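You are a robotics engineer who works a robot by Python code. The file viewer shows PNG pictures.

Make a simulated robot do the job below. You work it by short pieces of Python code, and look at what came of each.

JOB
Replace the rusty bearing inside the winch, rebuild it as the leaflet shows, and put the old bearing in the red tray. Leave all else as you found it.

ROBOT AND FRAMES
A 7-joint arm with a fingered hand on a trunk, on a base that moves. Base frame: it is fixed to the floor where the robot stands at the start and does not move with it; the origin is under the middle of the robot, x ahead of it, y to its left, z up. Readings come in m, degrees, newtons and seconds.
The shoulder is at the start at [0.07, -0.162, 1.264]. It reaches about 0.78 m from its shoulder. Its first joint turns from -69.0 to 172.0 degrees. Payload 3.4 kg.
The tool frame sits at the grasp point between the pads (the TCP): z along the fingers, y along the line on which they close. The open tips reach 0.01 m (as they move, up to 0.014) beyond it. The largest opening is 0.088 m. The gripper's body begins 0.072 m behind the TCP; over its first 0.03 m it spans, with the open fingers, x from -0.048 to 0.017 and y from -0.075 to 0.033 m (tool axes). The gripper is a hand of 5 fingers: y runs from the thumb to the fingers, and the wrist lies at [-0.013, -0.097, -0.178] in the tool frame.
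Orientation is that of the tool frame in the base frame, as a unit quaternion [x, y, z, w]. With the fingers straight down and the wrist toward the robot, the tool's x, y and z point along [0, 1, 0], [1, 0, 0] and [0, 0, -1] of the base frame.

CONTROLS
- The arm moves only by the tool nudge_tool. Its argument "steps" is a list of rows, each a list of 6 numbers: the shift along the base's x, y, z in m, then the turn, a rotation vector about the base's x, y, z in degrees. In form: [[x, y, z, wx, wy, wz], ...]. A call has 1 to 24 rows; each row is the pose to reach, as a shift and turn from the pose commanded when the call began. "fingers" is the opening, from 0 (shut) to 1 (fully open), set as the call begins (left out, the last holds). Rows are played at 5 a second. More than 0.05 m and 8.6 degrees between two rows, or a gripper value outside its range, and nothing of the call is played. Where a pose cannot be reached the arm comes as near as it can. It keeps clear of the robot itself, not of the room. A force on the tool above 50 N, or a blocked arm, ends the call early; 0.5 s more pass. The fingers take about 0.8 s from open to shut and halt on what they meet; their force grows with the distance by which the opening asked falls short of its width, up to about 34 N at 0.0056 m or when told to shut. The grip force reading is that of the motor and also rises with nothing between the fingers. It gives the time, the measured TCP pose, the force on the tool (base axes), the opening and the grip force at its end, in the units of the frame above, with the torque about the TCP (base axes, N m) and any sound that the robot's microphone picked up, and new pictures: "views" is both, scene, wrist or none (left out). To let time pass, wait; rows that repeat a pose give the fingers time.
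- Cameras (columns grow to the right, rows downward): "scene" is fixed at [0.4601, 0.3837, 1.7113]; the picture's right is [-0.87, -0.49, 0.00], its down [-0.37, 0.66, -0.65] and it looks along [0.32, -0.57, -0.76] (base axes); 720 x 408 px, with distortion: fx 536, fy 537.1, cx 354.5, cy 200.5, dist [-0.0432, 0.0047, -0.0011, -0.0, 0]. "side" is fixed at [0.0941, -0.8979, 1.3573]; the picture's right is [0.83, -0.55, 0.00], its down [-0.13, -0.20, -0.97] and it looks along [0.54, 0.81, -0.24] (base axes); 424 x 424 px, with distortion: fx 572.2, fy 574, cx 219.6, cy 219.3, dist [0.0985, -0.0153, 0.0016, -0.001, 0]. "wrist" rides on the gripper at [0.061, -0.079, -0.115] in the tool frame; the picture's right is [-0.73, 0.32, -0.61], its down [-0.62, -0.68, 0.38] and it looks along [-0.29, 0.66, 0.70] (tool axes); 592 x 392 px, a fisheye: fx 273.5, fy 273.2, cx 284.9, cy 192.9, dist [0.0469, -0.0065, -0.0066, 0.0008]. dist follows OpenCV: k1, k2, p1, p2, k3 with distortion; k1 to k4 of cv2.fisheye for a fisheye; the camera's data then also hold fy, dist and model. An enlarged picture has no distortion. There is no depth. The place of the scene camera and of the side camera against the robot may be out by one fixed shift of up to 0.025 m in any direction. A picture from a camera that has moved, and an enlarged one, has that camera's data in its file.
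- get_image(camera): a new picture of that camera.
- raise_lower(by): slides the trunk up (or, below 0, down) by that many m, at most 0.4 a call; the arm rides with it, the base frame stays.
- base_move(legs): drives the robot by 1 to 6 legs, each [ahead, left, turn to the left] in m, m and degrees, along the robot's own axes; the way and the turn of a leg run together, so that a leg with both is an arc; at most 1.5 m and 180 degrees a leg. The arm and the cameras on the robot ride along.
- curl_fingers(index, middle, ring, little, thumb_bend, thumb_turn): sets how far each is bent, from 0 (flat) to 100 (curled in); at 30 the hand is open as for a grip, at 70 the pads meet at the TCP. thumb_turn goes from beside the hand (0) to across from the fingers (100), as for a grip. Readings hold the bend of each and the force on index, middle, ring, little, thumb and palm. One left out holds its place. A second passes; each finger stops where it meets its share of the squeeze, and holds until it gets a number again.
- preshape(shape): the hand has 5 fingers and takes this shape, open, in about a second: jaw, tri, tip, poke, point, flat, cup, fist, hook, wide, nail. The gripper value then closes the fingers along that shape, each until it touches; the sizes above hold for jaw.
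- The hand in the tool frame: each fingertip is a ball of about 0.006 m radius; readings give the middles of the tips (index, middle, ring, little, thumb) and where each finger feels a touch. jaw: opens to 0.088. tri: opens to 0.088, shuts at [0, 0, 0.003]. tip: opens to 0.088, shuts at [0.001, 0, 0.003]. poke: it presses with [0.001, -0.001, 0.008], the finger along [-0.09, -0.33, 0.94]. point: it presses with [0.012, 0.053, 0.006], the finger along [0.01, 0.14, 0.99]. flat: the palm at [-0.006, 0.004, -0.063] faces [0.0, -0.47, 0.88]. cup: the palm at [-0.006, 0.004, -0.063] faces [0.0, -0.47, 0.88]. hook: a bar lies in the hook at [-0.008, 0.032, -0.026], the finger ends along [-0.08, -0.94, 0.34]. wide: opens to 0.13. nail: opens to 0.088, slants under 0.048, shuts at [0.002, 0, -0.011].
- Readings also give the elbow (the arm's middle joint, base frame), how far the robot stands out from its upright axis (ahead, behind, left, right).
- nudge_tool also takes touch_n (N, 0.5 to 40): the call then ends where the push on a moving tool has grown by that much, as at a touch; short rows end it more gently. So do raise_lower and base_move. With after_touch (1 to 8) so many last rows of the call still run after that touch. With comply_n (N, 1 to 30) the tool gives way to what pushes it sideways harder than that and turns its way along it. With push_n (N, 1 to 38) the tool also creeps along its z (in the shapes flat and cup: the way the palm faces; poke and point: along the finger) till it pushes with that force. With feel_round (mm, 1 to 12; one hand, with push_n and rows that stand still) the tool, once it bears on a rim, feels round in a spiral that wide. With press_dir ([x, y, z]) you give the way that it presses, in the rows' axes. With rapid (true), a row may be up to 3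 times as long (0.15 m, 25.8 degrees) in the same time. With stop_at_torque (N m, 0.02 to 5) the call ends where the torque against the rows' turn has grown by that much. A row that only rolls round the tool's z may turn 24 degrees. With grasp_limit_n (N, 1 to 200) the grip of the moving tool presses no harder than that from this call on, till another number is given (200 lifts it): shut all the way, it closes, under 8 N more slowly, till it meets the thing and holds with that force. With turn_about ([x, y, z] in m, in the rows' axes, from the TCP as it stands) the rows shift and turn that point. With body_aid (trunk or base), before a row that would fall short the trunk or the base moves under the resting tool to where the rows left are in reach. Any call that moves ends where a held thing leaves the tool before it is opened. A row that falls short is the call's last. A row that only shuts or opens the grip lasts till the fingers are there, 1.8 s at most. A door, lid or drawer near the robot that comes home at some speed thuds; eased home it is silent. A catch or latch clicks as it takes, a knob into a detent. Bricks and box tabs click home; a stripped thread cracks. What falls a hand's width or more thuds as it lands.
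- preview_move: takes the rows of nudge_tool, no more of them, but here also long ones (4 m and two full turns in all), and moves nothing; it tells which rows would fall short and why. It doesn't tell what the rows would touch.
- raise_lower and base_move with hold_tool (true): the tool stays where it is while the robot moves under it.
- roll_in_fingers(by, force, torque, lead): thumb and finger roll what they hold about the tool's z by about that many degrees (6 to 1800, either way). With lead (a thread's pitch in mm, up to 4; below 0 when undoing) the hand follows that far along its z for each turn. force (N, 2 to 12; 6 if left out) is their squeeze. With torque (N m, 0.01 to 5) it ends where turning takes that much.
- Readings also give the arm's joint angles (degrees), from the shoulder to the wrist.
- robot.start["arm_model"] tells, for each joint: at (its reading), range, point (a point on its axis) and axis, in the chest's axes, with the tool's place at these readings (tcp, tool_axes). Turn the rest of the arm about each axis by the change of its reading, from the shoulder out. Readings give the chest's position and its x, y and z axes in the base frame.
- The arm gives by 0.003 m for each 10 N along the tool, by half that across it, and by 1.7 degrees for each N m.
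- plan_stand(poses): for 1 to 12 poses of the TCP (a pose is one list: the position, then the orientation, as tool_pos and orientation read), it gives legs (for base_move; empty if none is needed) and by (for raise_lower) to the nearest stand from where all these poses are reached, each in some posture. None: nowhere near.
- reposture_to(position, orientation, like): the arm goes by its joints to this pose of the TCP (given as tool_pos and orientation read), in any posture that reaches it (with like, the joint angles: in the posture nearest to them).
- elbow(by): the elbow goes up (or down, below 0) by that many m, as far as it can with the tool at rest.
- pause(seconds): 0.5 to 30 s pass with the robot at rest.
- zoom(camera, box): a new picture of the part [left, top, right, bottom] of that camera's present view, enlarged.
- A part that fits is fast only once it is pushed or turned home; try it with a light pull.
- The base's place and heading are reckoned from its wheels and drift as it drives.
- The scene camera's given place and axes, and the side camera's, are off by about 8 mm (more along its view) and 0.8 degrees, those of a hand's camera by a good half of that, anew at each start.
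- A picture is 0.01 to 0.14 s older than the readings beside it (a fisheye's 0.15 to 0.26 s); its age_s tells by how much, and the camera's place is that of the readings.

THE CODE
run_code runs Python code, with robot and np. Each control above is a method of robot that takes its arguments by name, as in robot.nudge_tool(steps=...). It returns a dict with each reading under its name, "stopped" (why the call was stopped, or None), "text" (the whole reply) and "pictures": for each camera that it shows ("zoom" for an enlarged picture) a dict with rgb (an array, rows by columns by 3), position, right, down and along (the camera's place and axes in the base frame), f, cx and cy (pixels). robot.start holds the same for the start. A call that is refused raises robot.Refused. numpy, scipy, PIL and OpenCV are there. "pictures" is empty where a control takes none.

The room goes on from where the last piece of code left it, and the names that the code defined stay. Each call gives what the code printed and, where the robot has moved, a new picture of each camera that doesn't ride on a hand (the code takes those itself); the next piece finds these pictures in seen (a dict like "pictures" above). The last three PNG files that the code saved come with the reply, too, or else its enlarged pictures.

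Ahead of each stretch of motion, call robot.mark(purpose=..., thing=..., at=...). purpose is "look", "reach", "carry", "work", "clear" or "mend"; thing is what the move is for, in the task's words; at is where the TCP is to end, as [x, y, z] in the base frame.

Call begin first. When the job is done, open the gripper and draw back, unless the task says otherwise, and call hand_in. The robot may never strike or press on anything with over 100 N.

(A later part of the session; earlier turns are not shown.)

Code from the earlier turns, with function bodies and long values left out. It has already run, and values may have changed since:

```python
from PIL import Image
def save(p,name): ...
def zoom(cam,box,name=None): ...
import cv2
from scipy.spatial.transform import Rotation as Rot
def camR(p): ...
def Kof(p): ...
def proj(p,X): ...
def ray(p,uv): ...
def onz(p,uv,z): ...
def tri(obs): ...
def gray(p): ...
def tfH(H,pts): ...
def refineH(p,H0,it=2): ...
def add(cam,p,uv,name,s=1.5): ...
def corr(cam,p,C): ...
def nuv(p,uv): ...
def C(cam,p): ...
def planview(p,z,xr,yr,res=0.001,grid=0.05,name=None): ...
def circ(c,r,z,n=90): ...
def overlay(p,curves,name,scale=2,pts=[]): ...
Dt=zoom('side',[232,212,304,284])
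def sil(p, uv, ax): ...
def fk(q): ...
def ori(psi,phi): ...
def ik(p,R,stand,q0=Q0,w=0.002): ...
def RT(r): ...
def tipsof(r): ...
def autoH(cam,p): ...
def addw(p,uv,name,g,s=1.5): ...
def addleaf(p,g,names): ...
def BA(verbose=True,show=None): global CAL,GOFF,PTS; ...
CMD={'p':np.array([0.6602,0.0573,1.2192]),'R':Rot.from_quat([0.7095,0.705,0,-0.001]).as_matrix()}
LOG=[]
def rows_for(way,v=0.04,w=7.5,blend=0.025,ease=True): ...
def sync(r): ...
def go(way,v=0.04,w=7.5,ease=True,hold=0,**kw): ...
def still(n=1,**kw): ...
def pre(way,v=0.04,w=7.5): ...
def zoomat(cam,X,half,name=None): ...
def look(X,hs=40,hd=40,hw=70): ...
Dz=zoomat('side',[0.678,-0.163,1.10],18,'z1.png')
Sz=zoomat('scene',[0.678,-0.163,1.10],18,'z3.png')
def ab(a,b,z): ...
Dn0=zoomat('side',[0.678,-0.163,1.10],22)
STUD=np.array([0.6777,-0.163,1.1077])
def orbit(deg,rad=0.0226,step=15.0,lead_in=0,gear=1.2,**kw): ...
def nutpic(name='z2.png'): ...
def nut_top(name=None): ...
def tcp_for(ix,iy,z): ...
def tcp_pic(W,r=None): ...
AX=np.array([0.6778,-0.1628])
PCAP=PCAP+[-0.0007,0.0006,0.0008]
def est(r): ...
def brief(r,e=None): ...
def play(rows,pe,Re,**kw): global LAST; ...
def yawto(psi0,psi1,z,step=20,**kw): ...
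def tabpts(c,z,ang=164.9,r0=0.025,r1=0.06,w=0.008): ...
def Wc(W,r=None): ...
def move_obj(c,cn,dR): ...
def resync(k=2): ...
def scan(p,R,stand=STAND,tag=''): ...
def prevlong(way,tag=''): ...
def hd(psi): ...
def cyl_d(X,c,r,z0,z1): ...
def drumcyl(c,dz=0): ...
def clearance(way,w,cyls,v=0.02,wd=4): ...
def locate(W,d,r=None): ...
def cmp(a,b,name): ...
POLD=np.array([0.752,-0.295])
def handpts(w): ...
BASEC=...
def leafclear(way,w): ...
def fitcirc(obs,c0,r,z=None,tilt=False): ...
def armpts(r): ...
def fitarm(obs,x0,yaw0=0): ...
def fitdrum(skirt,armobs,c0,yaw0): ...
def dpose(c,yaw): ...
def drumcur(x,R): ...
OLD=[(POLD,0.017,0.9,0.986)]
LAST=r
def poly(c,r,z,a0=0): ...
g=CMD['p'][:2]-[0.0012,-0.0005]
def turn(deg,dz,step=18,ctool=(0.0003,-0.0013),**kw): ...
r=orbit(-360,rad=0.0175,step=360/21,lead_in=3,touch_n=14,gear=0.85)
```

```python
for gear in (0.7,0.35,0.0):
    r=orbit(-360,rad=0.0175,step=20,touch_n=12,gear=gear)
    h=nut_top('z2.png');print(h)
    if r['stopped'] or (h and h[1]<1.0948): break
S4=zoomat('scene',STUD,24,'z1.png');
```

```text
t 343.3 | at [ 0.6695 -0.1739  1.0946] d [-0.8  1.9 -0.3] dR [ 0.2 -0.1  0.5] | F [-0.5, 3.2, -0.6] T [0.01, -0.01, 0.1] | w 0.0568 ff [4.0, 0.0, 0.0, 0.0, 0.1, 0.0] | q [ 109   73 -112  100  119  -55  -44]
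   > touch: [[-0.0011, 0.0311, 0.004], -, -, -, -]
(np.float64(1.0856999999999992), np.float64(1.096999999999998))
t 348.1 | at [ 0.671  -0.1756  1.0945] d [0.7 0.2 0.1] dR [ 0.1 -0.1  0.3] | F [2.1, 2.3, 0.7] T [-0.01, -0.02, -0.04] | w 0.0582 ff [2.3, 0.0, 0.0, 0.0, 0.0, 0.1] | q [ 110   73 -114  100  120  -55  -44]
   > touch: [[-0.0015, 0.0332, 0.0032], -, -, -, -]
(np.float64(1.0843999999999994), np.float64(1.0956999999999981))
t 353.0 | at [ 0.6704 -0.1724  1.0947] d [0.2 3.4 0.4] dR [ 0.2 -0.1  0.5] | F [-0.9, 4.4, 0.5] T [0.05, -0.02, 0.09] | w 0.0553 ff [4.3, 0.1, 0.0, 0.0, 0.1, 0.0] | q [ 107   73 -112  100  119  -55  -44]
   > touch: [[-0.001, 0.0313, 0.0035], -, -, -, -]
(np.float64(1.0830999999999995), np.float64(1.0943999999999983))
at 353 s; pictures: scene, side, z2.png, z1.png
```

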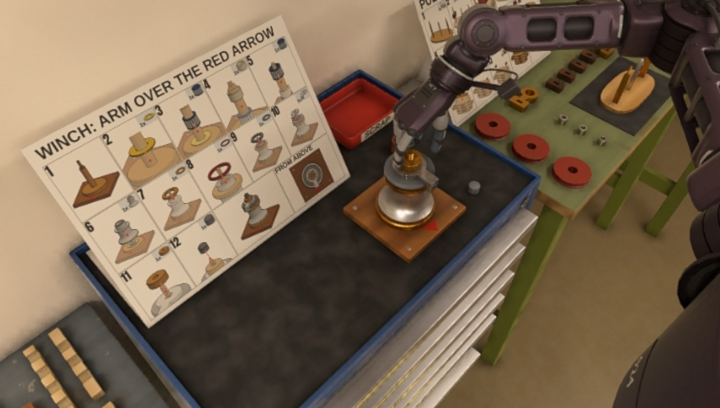

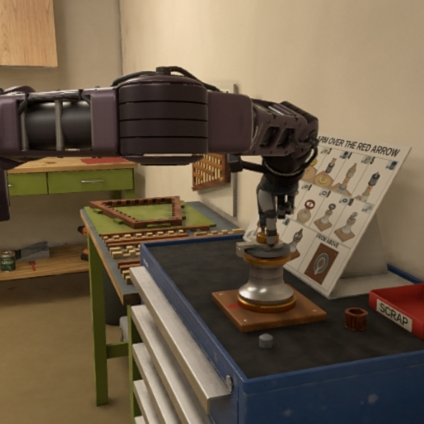

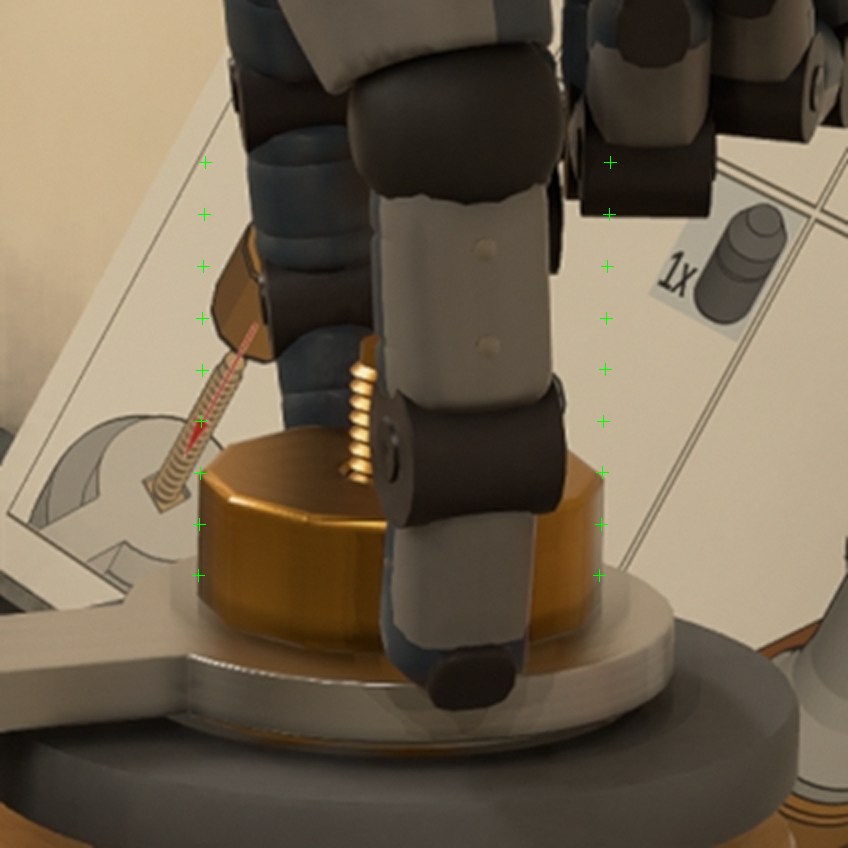

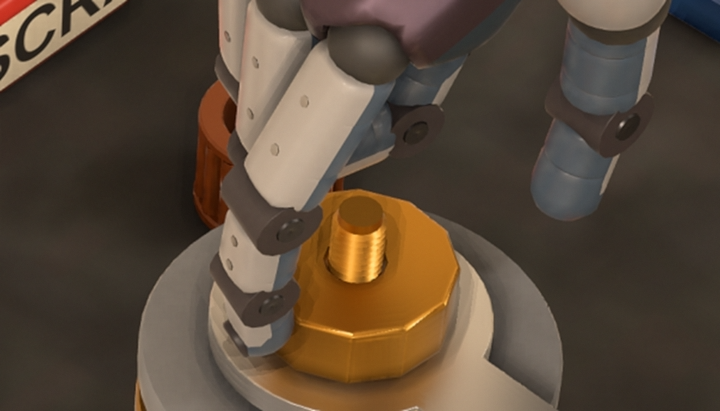

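```python
def nut_h(p):
    q=C('side',p);im=np.asarray(p['rgb']).astype(np.float32);zs=np.arange(1.078,1.130,0.00005)
    look_=AX-q['position'][:2];look_/=np.linalg.norm(look_);rt=np.array([look_[1],-look_[0]]);sat=0
    for a in (-62,-55,-48,-41,-34,-27):
        xy=AX+0.0187*(np.sin(np.radians(a))*rt-np.cos(np.radians(a))*look_);uv=proj(q,np.c_[np.tile(xy,(len(zs),1)),zs]).astype(np.float32)
        c=cv2.remap(im,uv[:,:1],uv[:,1:],cv2.INTER_LINEAR)[:,0];sat=sat+(c[:,0]-c[:,2])/(c[:,0]+1)/6
    runs=np.flatnonzero(np.diff(np.r_[0,sat>0.8,0])).reshape(-1,2);k=np.argmax(runs[:,1]-runs[:,0]);return zs[runs[k,0]].round(5),zs[runs[k,1]-1].round(5)
print('as found',nut_h(Dz),nut_h(Dn0),nut_h(Dt))
CMD['p']=CMD['p']+[-0.0003,0.0006,0]
r=go([(np.r_[AX+0.0007*hd(80),1.0928],ori(170,90))],v=0.005,w=7)
r=still(4,fingers=0.0,grasp_limit_n=22)
Wt0=zoomat('wrist',STUD,60)
r=turn(-120,-0.0006,step=6,ctool=(0,-0.0007),stop_at_torque=0.3)
Dq=zoom('side',[245,207,293,255],'z2.png');print(nut_h(Dq),r['fingertips'])
S4=zoomat('scene',STUD,24,'z1.png');Wt1=zoomat('wrist',STUD,60);cmp(Wt0,Wt1,'z3.png')
```

```text
as found (np.float64(1.08275), np.float64(1.09425)) (np.float64(1.08285), np.float64(1.0943)) (np.float64(1.08305), np.float64(1.09415))
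t 354.5 | at [ 0.6786 -0.1624  1.0916] d [ 0.7 -0.3 -1.2] dR [ 0.3 -0.1  0.1] | F [0.1, 0.4, -0.1] T [0.0, -0.01, -0.02] | w 0.0525 ff [0.0, 0.0, 0.0, 0.0, 0.1, 0.0] | q [ 102   66 -107   90  129  -66  -67]
t 356.7 | at [ 0.6785 -0.1628  1.0915] d [ 0.6 -0.6 -1.3] dR [ 0.3 -0.1  0. ] | F [-0.9, -1.1, -0.9] T [-0.01, -0.01, -0.02] | w 0.0255 ff [20.1, 0.0, 0.1, 0.0, 21.0, 0.1] | q [ 102   66 -107   90  129  -65  -67]
   > mean force: [-0.17, -0.16, 0.06]
   > touch: [[0.0, 0.0166, 0.0032], -, -, -, [0.0004, -0.0179, 0.0021]]
t 361.4 | at [ 0.6795 -0.1639  1.0917] d [ 1.2 -0.6 -0.5] dR [-0.1 -0.3 18. ] | F [-1.2, -0.9, 0.0] T [-0.01, -0.02, 0.29] | w 0.024 ff [23.4, 0.1, 0.1, 0.1, 23.2, 0.0] | q [ 111   66 -117  125   55  -75   87]
   > touch: [[-0.0008, 0.0157, 0.0033], -, -, -, [-0.0037, -0.0188, 0.0024]]
   > stopped in row 18: the torque grew by the amount asked; the commanded pose is now the measured one
turned -102.0
(np.float64(1.0826), np.float64(1.08435)) [[-0.0005, 0.0191, 0.003], [-0.0081, -0.0021, -0.049], [-0.0215, -0.0044, -0.0551], [-0.0314, -0.0041, -0.0592], [-0.0029, -0.0223, 0.0017]]
at 361 s; pictures: scene, side, z2.png, z1.png, z3.png
```

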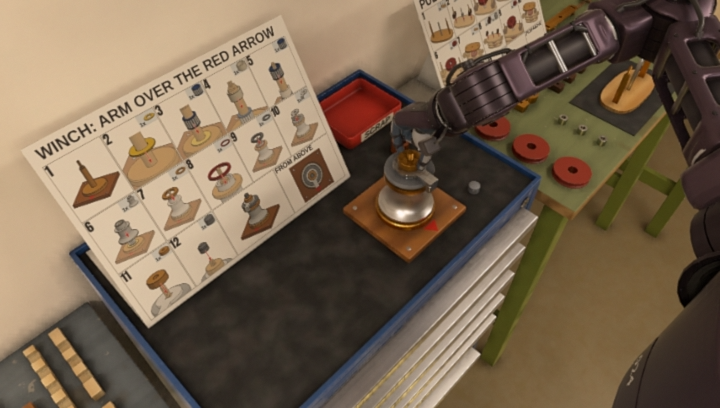

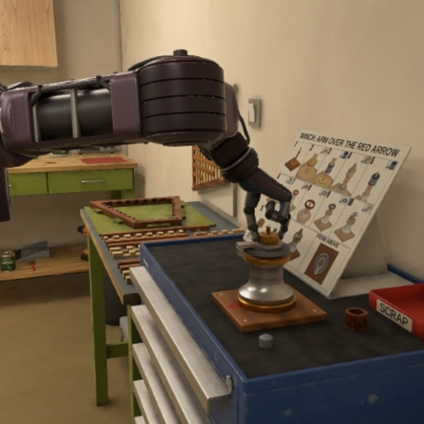

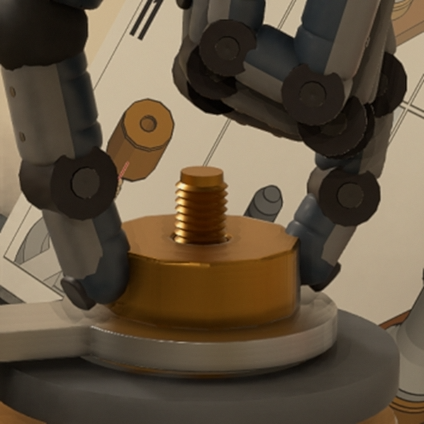

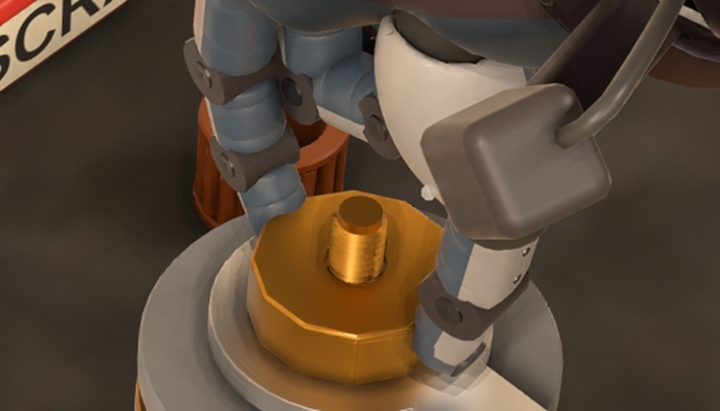

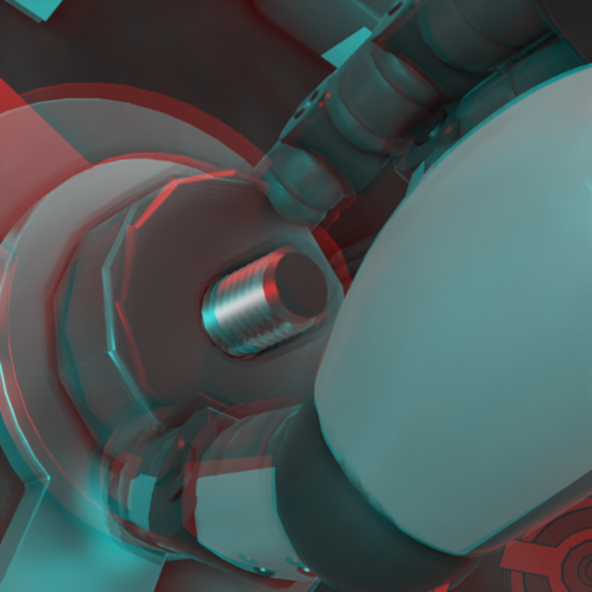

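```python
Dz2=zoomat('side',[0.678,-0.163,1.10],18);Sz2=zoomat('scene',[0.678,-0.163,1.10],18)
print(Dz['cx'],Dz2['cx'],Dz['cy'],Dz2['cy'],Sz['cx'],Sz2['cx'])
a=np.asarray(Dz['rgb']).astype(np.uint8);b=np.asarray(Dz2['rgb']).astype(np.uint8)
Image.fromarray(cv2.resize(np.hstack([a[150:,60:400],b[150:,60:400]]),None,fx=2,fy=2,interpolation=cv2.INTER_CUBIC)).save('z1.png')
Image.fromarray(cv2.resize(np.dstack([gray(Dz),gray(Dz2),gray(Dz2)])[150:,60:400],None,fx=3,fy=3,interpolation=cv2.INTER_CUBIC)).save('z2.png')
a=np.asarray(Sz['rgb']).astype(np.uint8);b=np.asarray(Sz2['rgb']).astype(np.uint8)
Image.fromarray(cv2.resize(np.hstack([a[120:,180:560],b[120:,180:560]]),None,fx=1.8,fy=1.8,interpolation=cv2.INTER_CUBIC)).save('z3.png')
```

```text
-346.7 -346.7 86.5 86.5 -268.4 -268.4
at 361 s; pictures: z1.png, z2.png, z3.png
```

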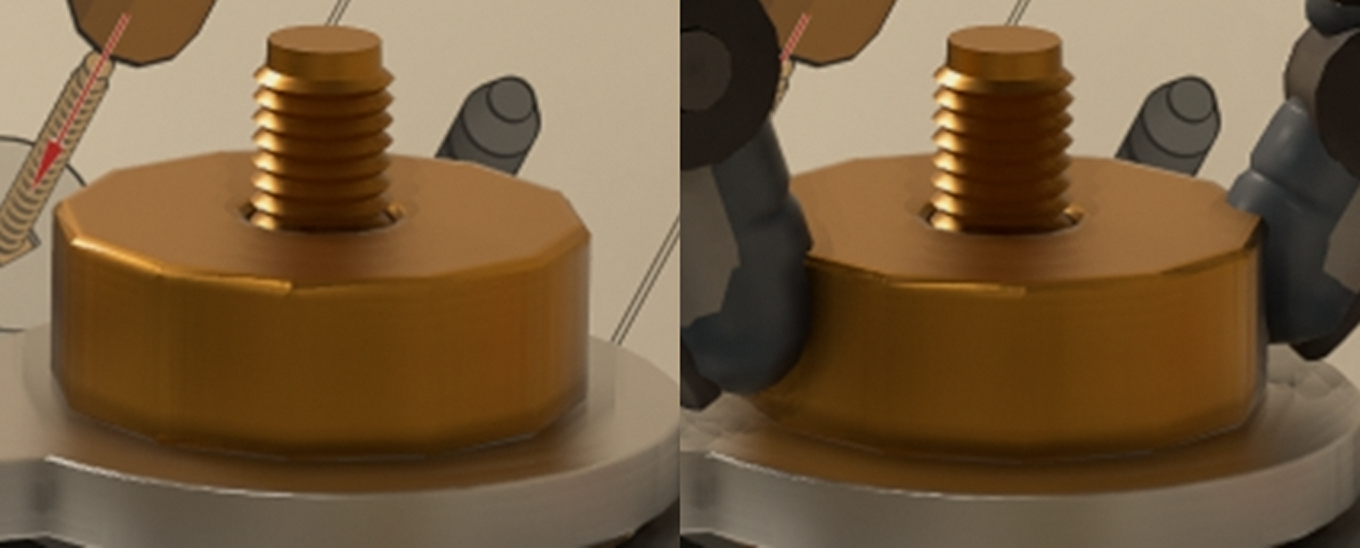

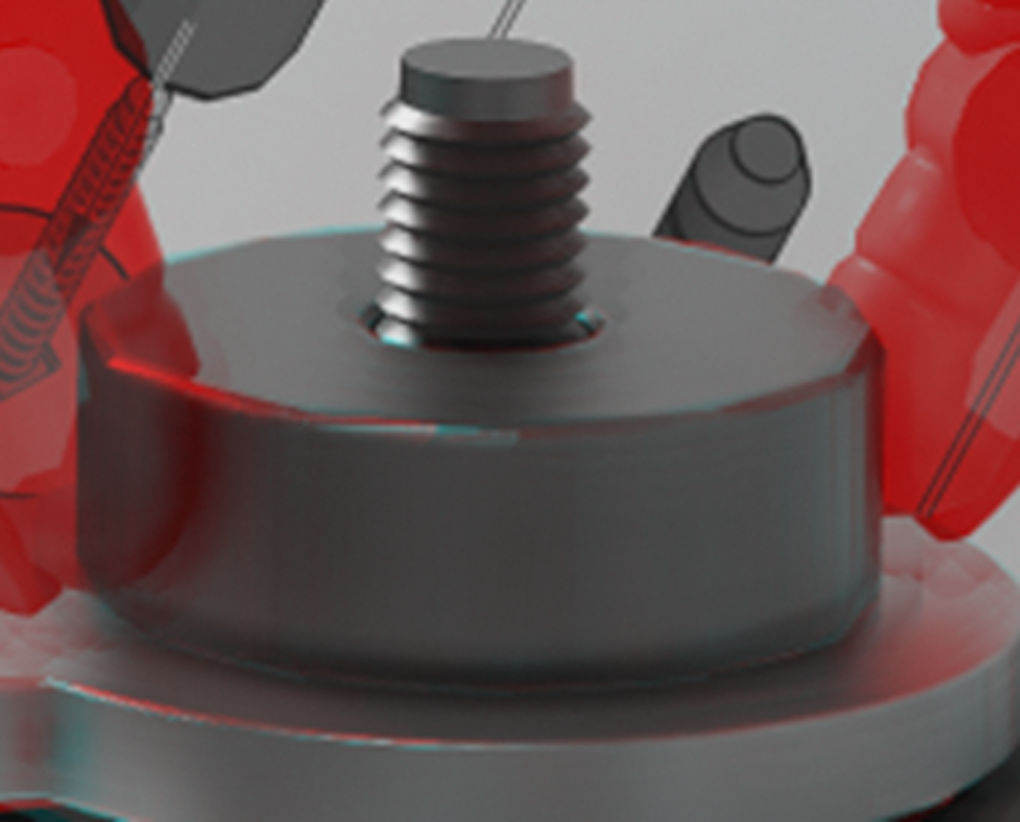

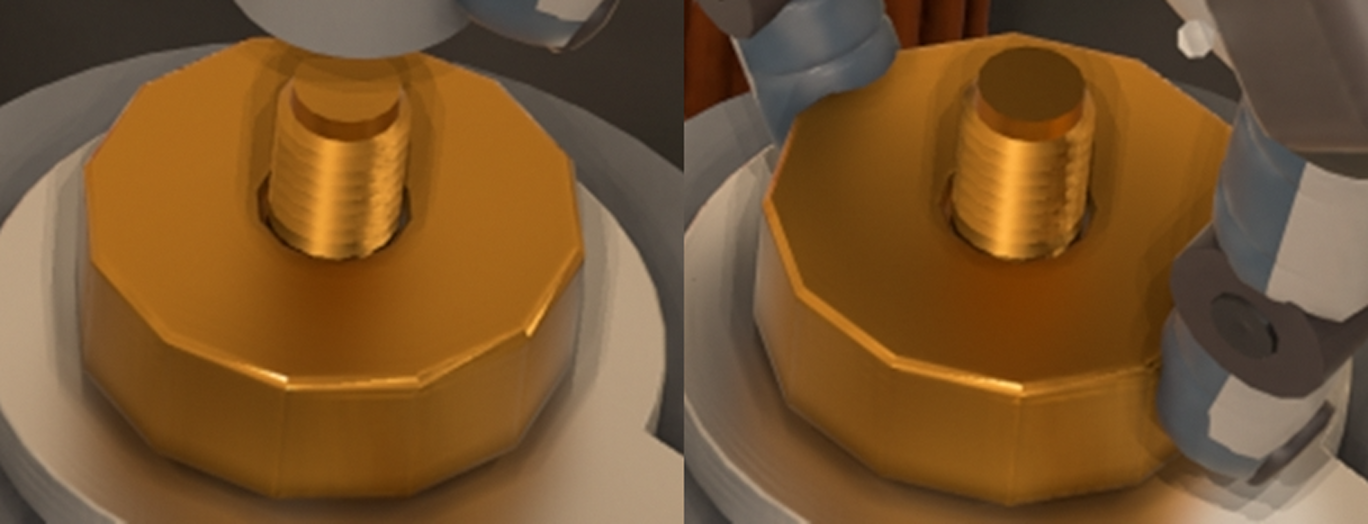

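```python
CMD['p']=LOG[-1][3].copy()*0.6+CMD['p']*0.4;CMD['R']=RT(LAST)[1]
robot.mark(purpose='clear',thing='winch nut',at=[*AX,1.125])
r=still(fingers=0.6)
robot.mark(purpose='reach',thing='winch cap',at=PCAP.tolist())
way=[(np.r_[AX,1.124],None),([0.645,-0.215,1.126],ori(80,90)),(np.r_[PCAP[:2]+[0.006,0.006],1.06],ori(90,90)),(np.r_[PCAP[:2],0.992],None)]
clearance(way,0.05,BASEC+drumcyl(AX)+[(AX,0.019,1.0,1.095)]+OLD,v=0.02);pre(way,0.03,6)
r=go(way,v=0.028,w=6,fingers=0.55)
S3,D3,W3=look(np.r_[PCAP[:2],0.98],hs=28,hd=30,hw=60)
```

```text
t 362.7 | at [ 0.6785 -0.1629  1.0924] d [-0.6  0.6  0.5] dR [ 0.  -0.  -0.4] | F [-0.3, -0.1, -0.6] T [-0.02, 0.01, 0.0] | w 0.0526 ff [0.1, 0.0, 0.0, 0.0, 0.1, 0.0] | q [ 111   66 -117  125   55  -75   88]
   > mean force: [0.08, -0.31, -0.12]
clearance mm [ 5 20 23 28 38 39 37 42 52 59 58 43 30 21]
10 rows; every row is in reach
fingertips at the last pose, as now bent (base frame): [[0.625, -0.268, 0.989], [0.59, -0.274, 1.032], [0.587, -0.288, 1.039], [0.585, -0.297, 1.045], [0.56, -0.267, 0.99]]
t 365.4 | at [ 0.5914 -0.2709  0.9921] d [-0.5 -1.4  0.1] dR [-0.3 -0.2 -0.6] | F [0.1, -0.1, 0.0] T [-0.05, 0.0, -0.01] | w 0.047 ff [0.1, 0.0, 0.1, 0.1, 0.1, 0.1] | q [ 105   97 -126  123   51  -43   43]
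at 365 s; pictures: scene, side, z1.png, z2.png, z3.png
```

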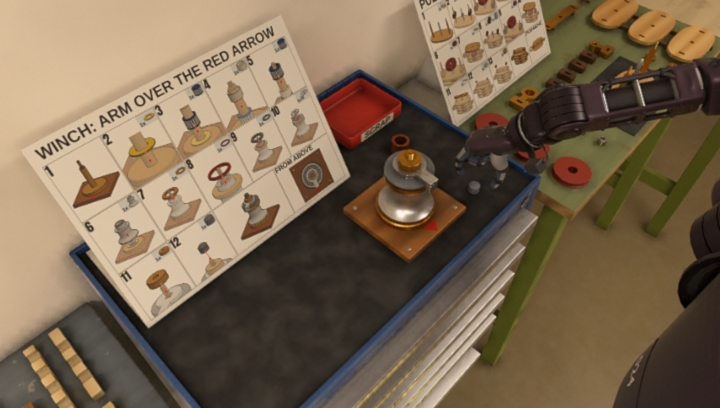

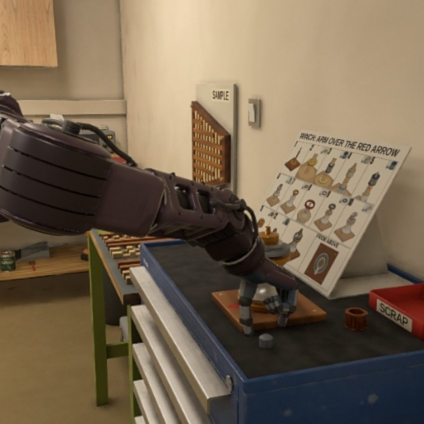

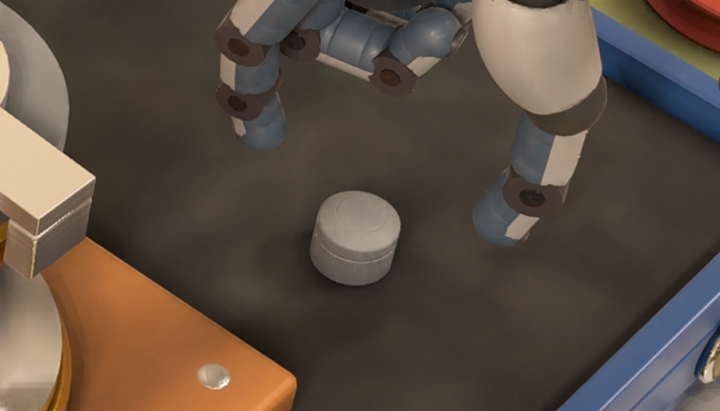

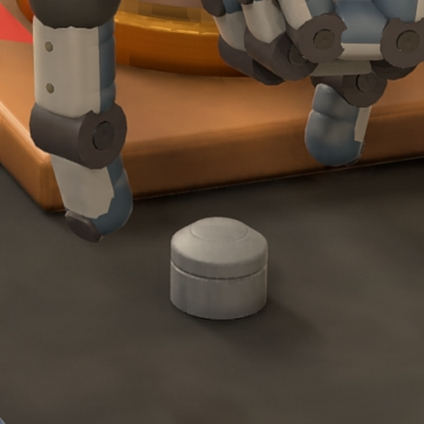

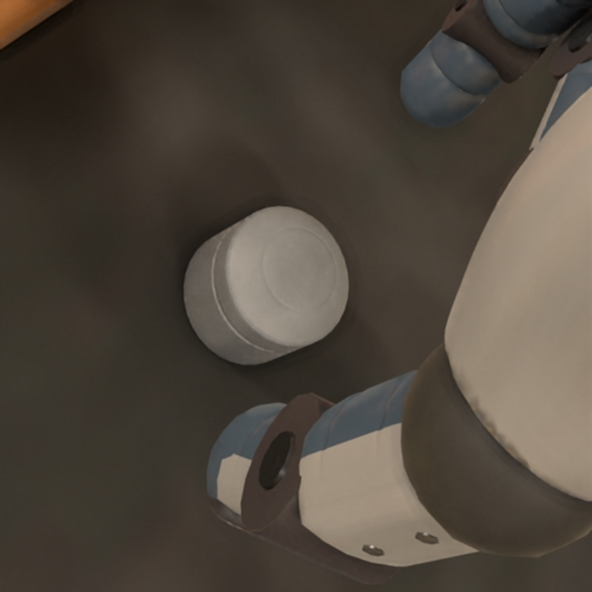

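```python
import inspect
print(CMD, PCAP, POLD, STUD)
print('cap', tri([(S3,(359,214)),(D3,(220,229)),(W3,(299,269))]))
print('cap SD', tri([(S3,(359,214)),(D3,(220,229))]))
print('index', tri([(S3,(262,126)),(D3,(334,139))]))
print('thumb', tri([(S3,(497,221)),(D3,(104,206))]))
print(LAST['text'] if isinstance(LAST,dict) and 'text' in LAST else LAST)
```

```text
{'p': array([ 0.5918, -0.2695,  0.992 ]), 'R': array([[ 0.,  1.,  0.],
       [ 1., -0.,  0.],
       [ 0.,  0., -1.]])} [ 0.5918 -0.2695  0.9698] [ 0.752 -0.295] [ 0.6777 -0.163   1.1077]
cap (array([ 0.5892, -0.2719,  0.9909]), [np.float64(0.017257676580581794), np.float64(0.005831476903932373), np.float64(0.01791836394399053)])
cap SD (array([ 0.5868, -0.2875,  0.995 ]), [np.float64(0.005270974707537624), np.float64(0.005270974707537645)])
index (array([ 0.6157, -0.2895,  1.0093]), [np.float64(0.005758383293905862), np.float64(0.005758383293905819)])
thumb (array([ 0.5545, -0.2895,  1.0088]), [np.float64(0.004681486669020943), np.float64(0.004681486669020881)])
time: 365.4
tool_pos: [0.5925, -0.2697, 0.9916]
orientation: [0.711, 0.703, -0.001, 0.003]
ft_force: [0.1, -0.1, 0.0]
torque: [-0.05, 0.0, -0.01]
gripper_width: 0.047
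gripper_force: 0.0
shape: tip
bend: [48.0, 93.0, 95.0, 96.0, 50.0, 100.0]
finger forces: [0.1, 0.0, 0.1, 0.1, 0.1, 0.1]
fingertips: [[0.0001, 0.0294, 0.003], [-0.0076, -0.0036, -0.0396], [-0.0211, -0.0066, -0.0462], [-0.0313, -0.0076, -0.0515], [0.0006, -0.0315, 0.0016]]
joint angles: [104.7, 97.2, -125.9, 122.9, 50.7, -42.7, 42.8]
elbow: [0.2622, -0.367, 1.2537]
joints allow a turn about the tool's z of: [60.0, -130.0]
trunk travel left (down, up): [-0.76, 0.18]
robot x, y, heading: [0.2088, 0.0988, -0.1]
stands out: [0.434, 0.261, 0.261, 0.539]
chest position: [0.2067, 0.1, 1.2742]
chest axes: [[1.0, -0.0042, 0.0001], [0.0042, 1.0, 0.0025], [-0.0001, -0.0025, 1.0]]
at 365 s; pictures: none, as the robot has not moved
```

```python
S,D,W=look(np.array([0.591,-0.270,0.982]),35,45,70)
for p in (S,D,W,S3,D3,W3): print(p['position'],p['f'],p['cx'],p['cy'],p['rgb'].shape)
for p in (S,D,W): print(proj(p,np.array([0.591,-0.270,0.977])))
```

```text
[0.4601 0.3837 1.7113] 3114.2 -346.1 313.0 (411, 720, 3)
[ 0.0941 -0.8979  1.3573] 2705.5 -2.0 -315.4 (424, 424, 3)
[ 0.514  -0.2071  1.108 ] 1051.2 421.8 71.6 (592, 592, 3)
[0.4601 0.3837 1.7113] 3869.6 -509.4 331.7 (411, 720, 3)
[ 0.0941 -0.8979  1.3573] 4056.4 -108.8 -586.6 (424, 424, 3)
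[ 0.514  -0.2071  1.108 ] 1242.3 450.6 36.8 (592, 592, 3)
[[318.9111 302.6979]]
[[207.0898 249.3855]]
[[352.7093 310.1195]]
at 365 s; pictures: z1.png, z2.png, z3.png
```

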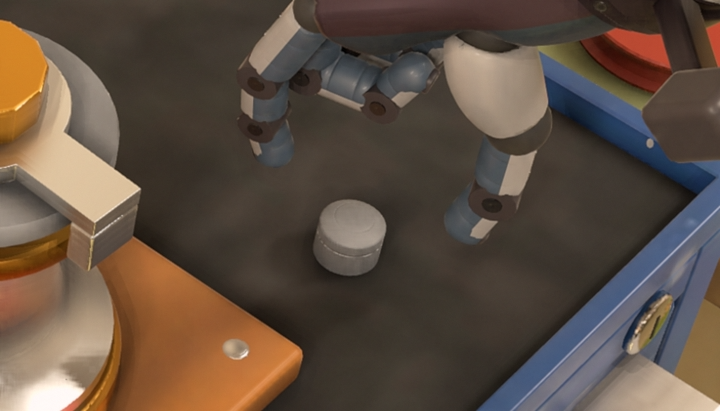

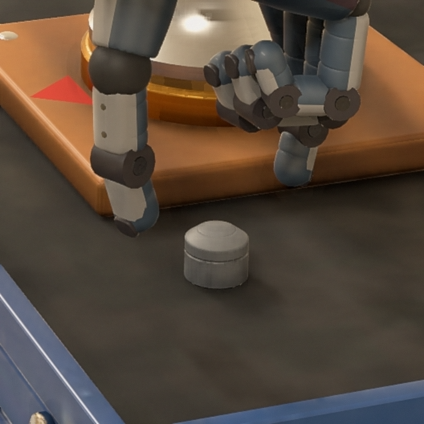

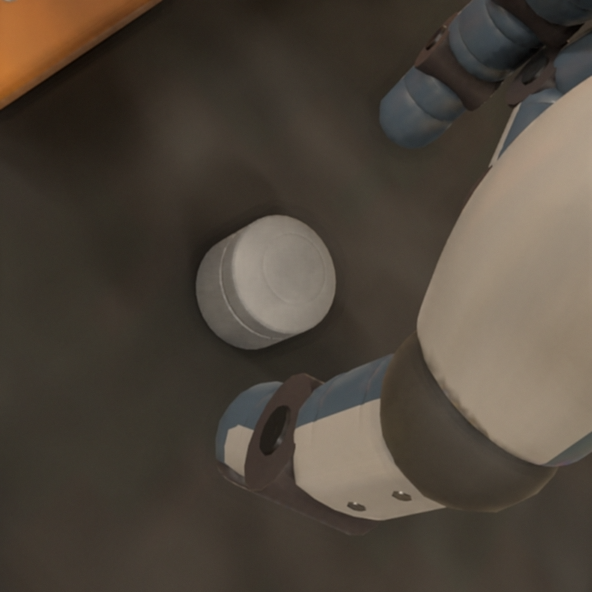

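```python
Sc,Dc,Wk=C('scene',S3),C('side',D3),Wc(W3)
print('cap', tri([(Sc,(359,214)),(Dc,(220,229)),(Wk,(299,269))]))
print('cap SD', tri([(Sc,(359,214)),(Dc,(220,229))]))
print('index', tri([(Sc,(262,126)),(Dc,(334,139))]))
print('thumb', tri([(Sc,(497,221)),(Dc,(104,206))]))
Sc,Dc,Wk=C('scene',S),C('side',D),Wc(W)
print('cap', tri([(Sc,(354,213)),(Dc,(217,228)),(Wk,(293,270))]))
print('cap SD', tri([(Sc,(354,213)),(Dc,(217,228))]))
for e in LOG[:0]: pass
print(len(LOG))
for i,e in enumerate(LOG[:14]):
    print(i, np.round(e['p'],4), np.round(e['est'],4) if e.get('est') is not None else None, e['r'].get('gripper_width'), e['r'].get('gripper_force'), e['r'].get('ft_force'), e['r'].get('stopped'))
```

```text
cap (array([ 0.5922, -0.2689,  0.9771]), [np.float64(0.0003989051483869248), np.float64(0.0005179660852868794), np.float64(0.0008263762879120745)])
cap SD (array([ 0.5923, -0.2693,  0.9773]), [np.float64(0.00013042860591961727), np.float64(0.00013042860591952268)])
index (array([ 0.6208, -0.2716,  0.9914]), [np.float64(4.434346626452308e-05), np.float64(4.434346626459238e-05)])
thumb (array([ 0.5605, -0.2707,  0.9911]), [np.float64(0.0003270005019257065), np.float64(0.00032700050192559135)])
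cap (array([ 0.5919, -0.2693,  0.9778]), [np.float64(0.0013093201326707005), np.float64(0.0002954234772710923), np.float64(0.001513906431361967)])
cap SD (array([ 0.5921, -0.2702,  0.9782]), [np.float64(0.00044888114468291554), np.float64(0.00044888114468278836)])
118
Traceback (most recent call last):
  File "code111", line 12, in <module>
    print(i, np.round(e['p'],4), np.round(e['est'],4) if e.get('est') is not None else None, e['r'].get('gripper_width'), e['r'].get('gripper_force'), e['r'].get('ft_force'), e['r'].get('stopped'))
                      ~^^^^^
TypeError: tuple indices must be integers or slices, not str
at 365 s; pictures: none, as the robot has not moved
```

```python
robot.mark(purpose='reach',thing='winch cap',at=[0.5930,-0.2680,0.9722])
r=go([(np.array([0.5930,-0.2680,0.9722]),None)],v=0.01,fingers=0.38,touch_n=4)
if r is None: r=LAST
print(r['stopped'])
if not r['stopped']:
    r=still(4,fingers=0,grasp_limit_n=20)
    print(LAST['text'])
S,D,W=look(np.array([0.592,-0.269,0.975]),25,30,60)
```

```text
t 366.6 | at [ 0.5921 -0.2671  0.9726] d [-0.9  0.9  0.4] dR [-0.3 -0.2 -0.6] | F [-0.1, 0.4, 0.1] T [0.01, 0.04, 0.03] | w 0.0334 ff [0.1, 0.0, 0.0, 0.0, 0.0, 0.0] | q [ 101   94 -128  121   44  -39   50]
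None
t 368.7 | at [ 0.5919 -0.2671  0.9728] d [-1.1  0.9  0.6] dR [-0.3 -0.2 -0.6] | F [-0.1, 0.4, 0.8] T [0.03, 0.03, 0.0] | w 0.0142 ff [18.9, 0.0, 0.0, 0.1, 19.1, 0.1] | q [ 101   94 -128  121   44  -39   49]
   > mean force: [0.06, 0.04, -0.05]
   > touch: [[0.0009, 0.0108, 0.0035], -, -, -, [-0.0007, -0.008, 0.0016]]
time: 368.7
tool_pos: [0.5933, -0.2655, 0.9725]
orientation: [0.711, 0.703, -0.001, 0.003]
ft_force: [-0.1, 0.4, 0.8]
mean force: [0.06, 0.04, -0.05]
torque: [0.03, 0.03, 0.0]
gripper_width: 0.0142
gripper_force: 19.8
shape: tip
bend: [63.0, 100.0, 100.0, 100.0, 64.0, 100.0]
finger forces: [18.9, 0.0, 0.0, 0.1, 19.1, 0.1]
fingertips: [[0.0014, 0.0128, 0.0032], [-0.0068, -0.0032, -0.0482], [-0.0215, -0.0061, -0.0521], [-0.0302, -0.0063, -0.0579], [-0.0009, -0.0125, 0.0025]]
touch: [[0.0009, 0.0108, 0.0035], -, -, -, [-0.0007, -0.008, 0.0016]]
joint angles: [101.0, 94.5, -128.0, 121.4, 44.3, -38.7, 49.4]
elbow: [0.2757, -0.3699, 1.2557]
joints allow a turn about the tool's z of: [70.0, -10.0]
trunk travel left (down, up): [-0.76, 0.18]
robot x, y, heading: [0.2088, 0.0988, -0.1]
stands out: [0.425, 0.261, 0.261, 0.538]
chest position: [0.2068, 0.0989, 1.2751]
chest axes: [[1.0, -0.0041, 0.0001], [0.0041, 1.0, 0.0024], [-0.0001, -0.0024, 1.0]]
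at 369 s; pictures: scene, side, z1.png, z2.png, z3.png
```

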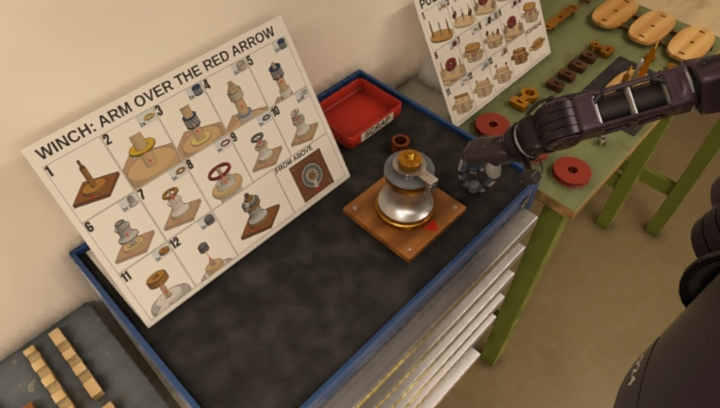

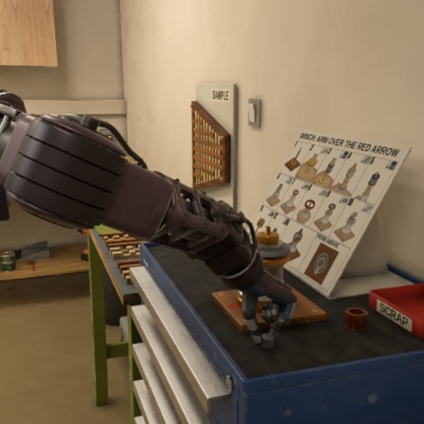

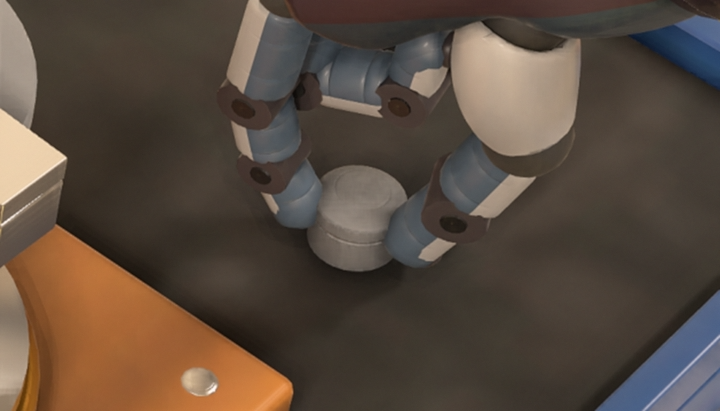

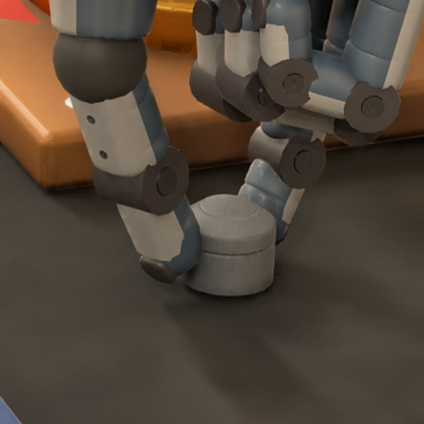

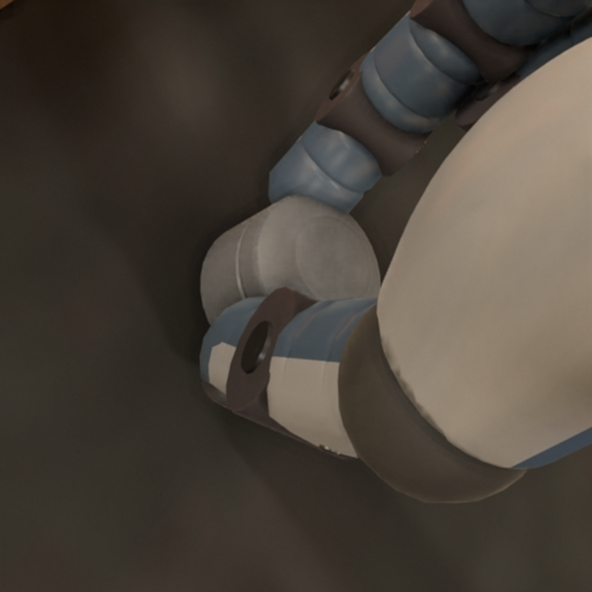

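```python
Sc,Dc,Wk=C('scene',S),C('side',D),Wc(W)
Wcap0=W
print('cap in hand', tri([(Sc,(360,183)),(Dc,(230,205)),(Wk,(337,256))]), tri([(Sc,(360,183)),(Dc,(230,205))]))
way=[(np.array([0.595,-0.2655,1.02]),None),(np.array([0.622,-0.232,1.10]),None),(np.array([0.655,-0.191,1.127]),None),(np.array([0.6785,-0.1625,1.1235]),None)]
print(pre(way,v=0.03))
```

```text
cap in hand (array([ 0.5941, -0.2708,  0.9787]), [np.float64(0.0008318487440287516), np.float64(0.0005453118761384296), np.float64(0.0006788024970416566)]) (array([ 0.5938, -0.2714,  0.9788]), [np.float64(0.0004978892217246131), np.float64(0.0004978892217246075)])
9 rows; every row is in reach
fingertips at the last pose, as now bent (base frame): [[0.693, -0.16, 1.121], [0.676, -0.167, 1.172], [0.673, -0.181, 1.177], [0.673, -0.19, 1.182], [0.668, -0.161, 1.122]]
None
at 369 s; pictures: scene, side
```

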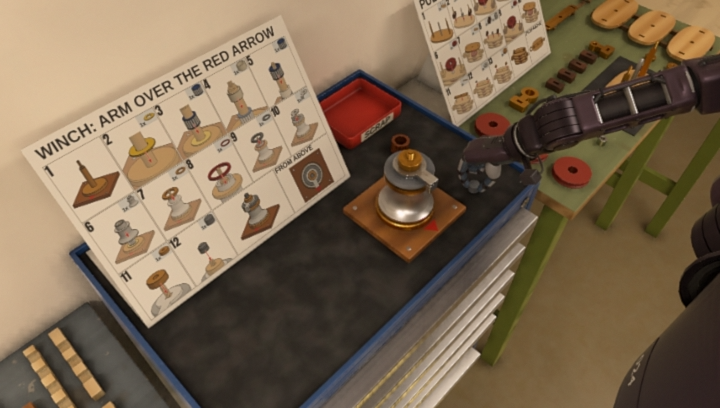

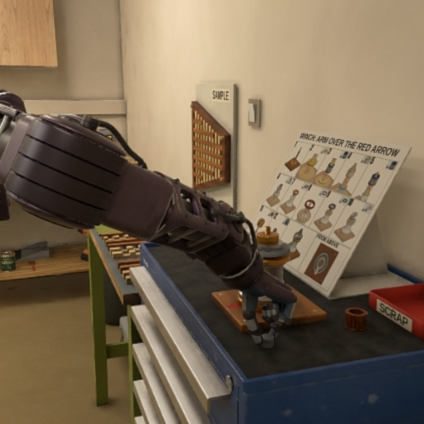

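```python
S,D,W=look(np.array([0.593,-0.269,0.972]),14,18,36)
```

```text
at 369 s; pictures: z1.png, z2.png, z3.png
```

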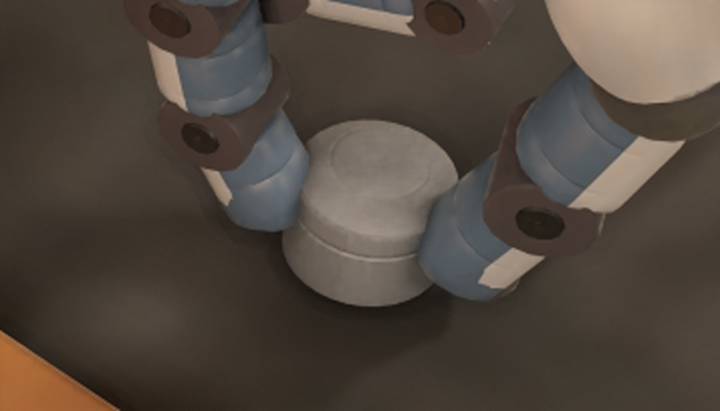

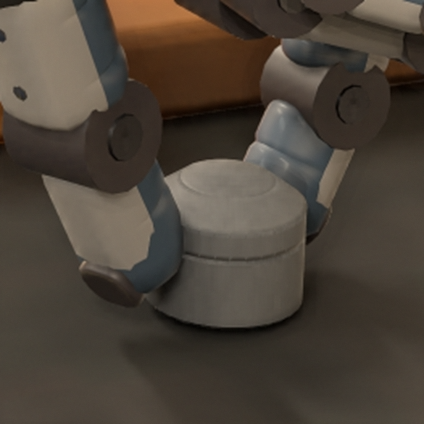

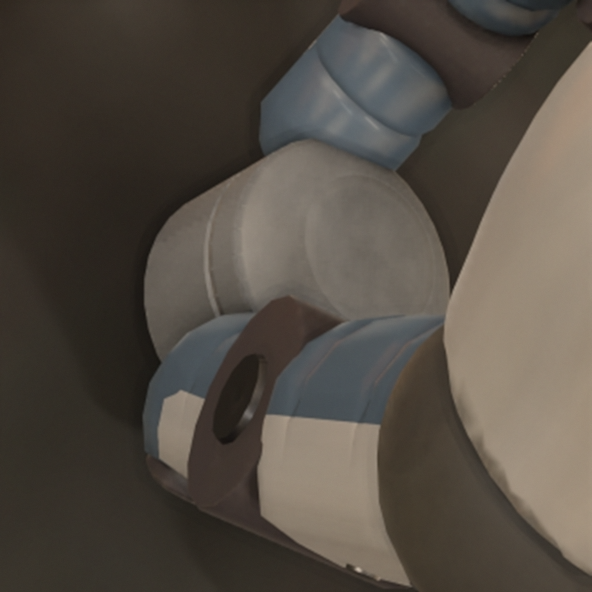

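```python
Sc,Dc,Wk=C('scene',S),C('side',D),Wc(W)
c,res=tri([(Sc,(380,163)),(Dc,(229,180)),(Wk,(372,245))]); print(c,res)
print(tri([(Sc,(380,163)),(Dc,(229,180))]))
print('index knuckle',tri([(Sc,(263,200)),(Dc,(300,205))]))
cv=[circ(c[:2],0.006,c[2]),circ(c[:2],0.0102,c[2]-0.0035),circ(c[:2],0.0102,c[2]-0.007),circ(c[:2],0.0102,c[2]-0.0145)]
overlay(Sc,cv,'o1.png',scale=1);overlay(Dc,cv,'o2.png',scale=2);overlay(Wk,cv,'o3.png',scale=1)
```

```text
[ 0.5937 -0.2705  0.9781] [np.float64(0.0006719065909188571), np.float64(0.0003873865657742844), np.float64(0.0007773050224690898)]
(array([ 0.5933, -0.2711,  0.978 ]), [np.float64(0.00010117876689648836), np.float64(0.000101178766896455)])
index knuckle (array([ 0.6064, -0.2675,  0.9691]), [np.float64(0.0014083753692909285), np.float64(0.0014083753692909807)])
at 369 s; pictures: o1.png, o2.png, o3.png
```

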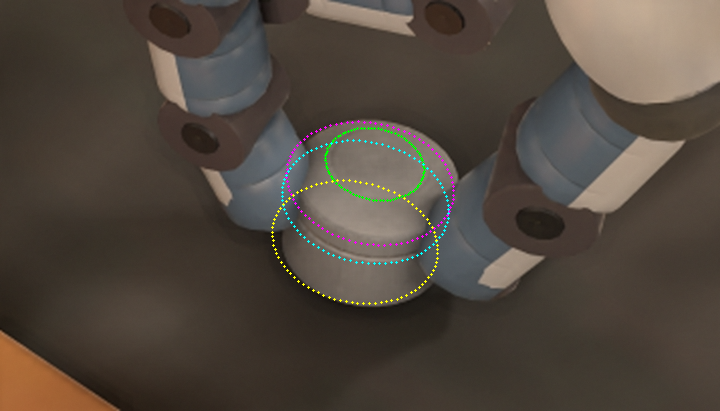

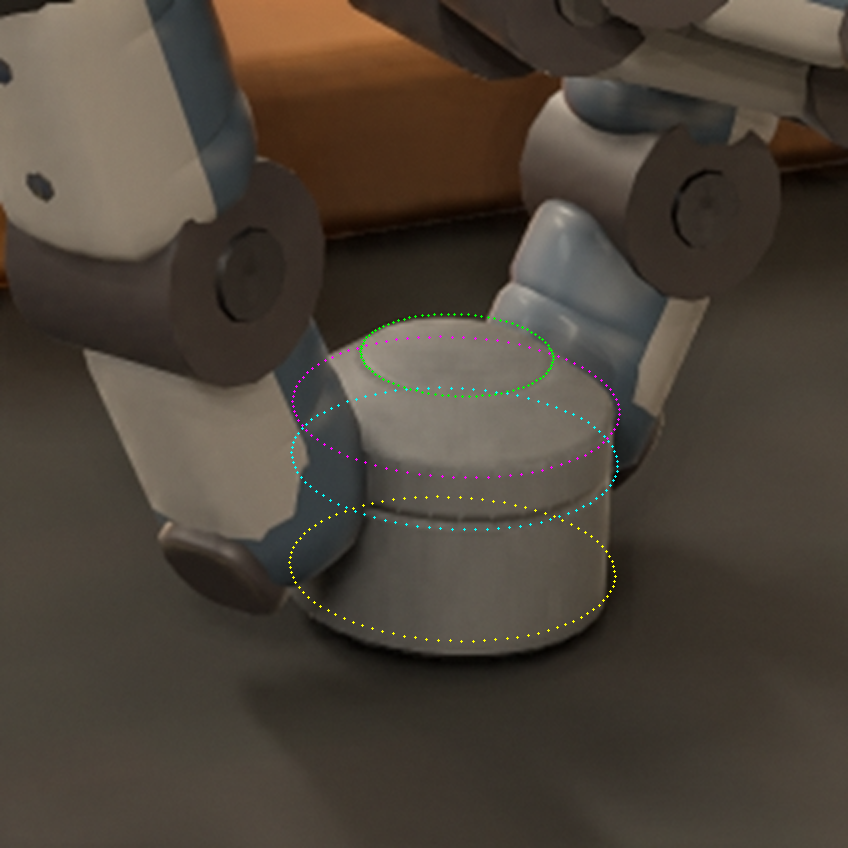

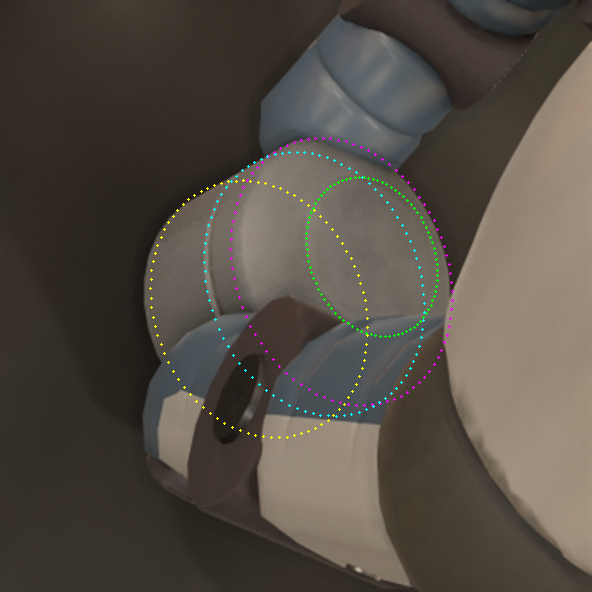

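```python
Wcap0=W
tgt=np.array([0.6780,-0.1602,1.1215])
way=[(np.array([0.595,-0.2655,1.02]),None),(np.array([0.622,-0.232,1.10]),None),(np.array([0.657,-0.187,1.128]),None),(np.array([0.675,-0.164,1.127]),None),(tgt,None)]
robot.mark(purpose='carry',thing='winch cap',at=tgt.tolist())
go(way,v=0.03)
S,D,W=look(np.array([0.6778,-0.1628,1.112]),18,22,45)
```

```text
t 371.1 | at [ 0.6773 -0.16    1.1219] d [-0.7  0.2  0.4] dR [-0.3 -0.2 -0.6] | F [-0.4, 0.0, 0.0] T [0.03, 0.01, 0.02] | w 0.0146 ff [7.8, 0.0, 0.0, 0.0, 7.6, 0.0] | q [ 107   72 -104  123   64  -66   57]
   > touch: [[-0.0005, 0.0092, 0.0044], -, -, -, [0.0008, -0.0082, 0.0033]]
at 371 s; pictures: scene, side, z1.png, z2.png, z3.png
```

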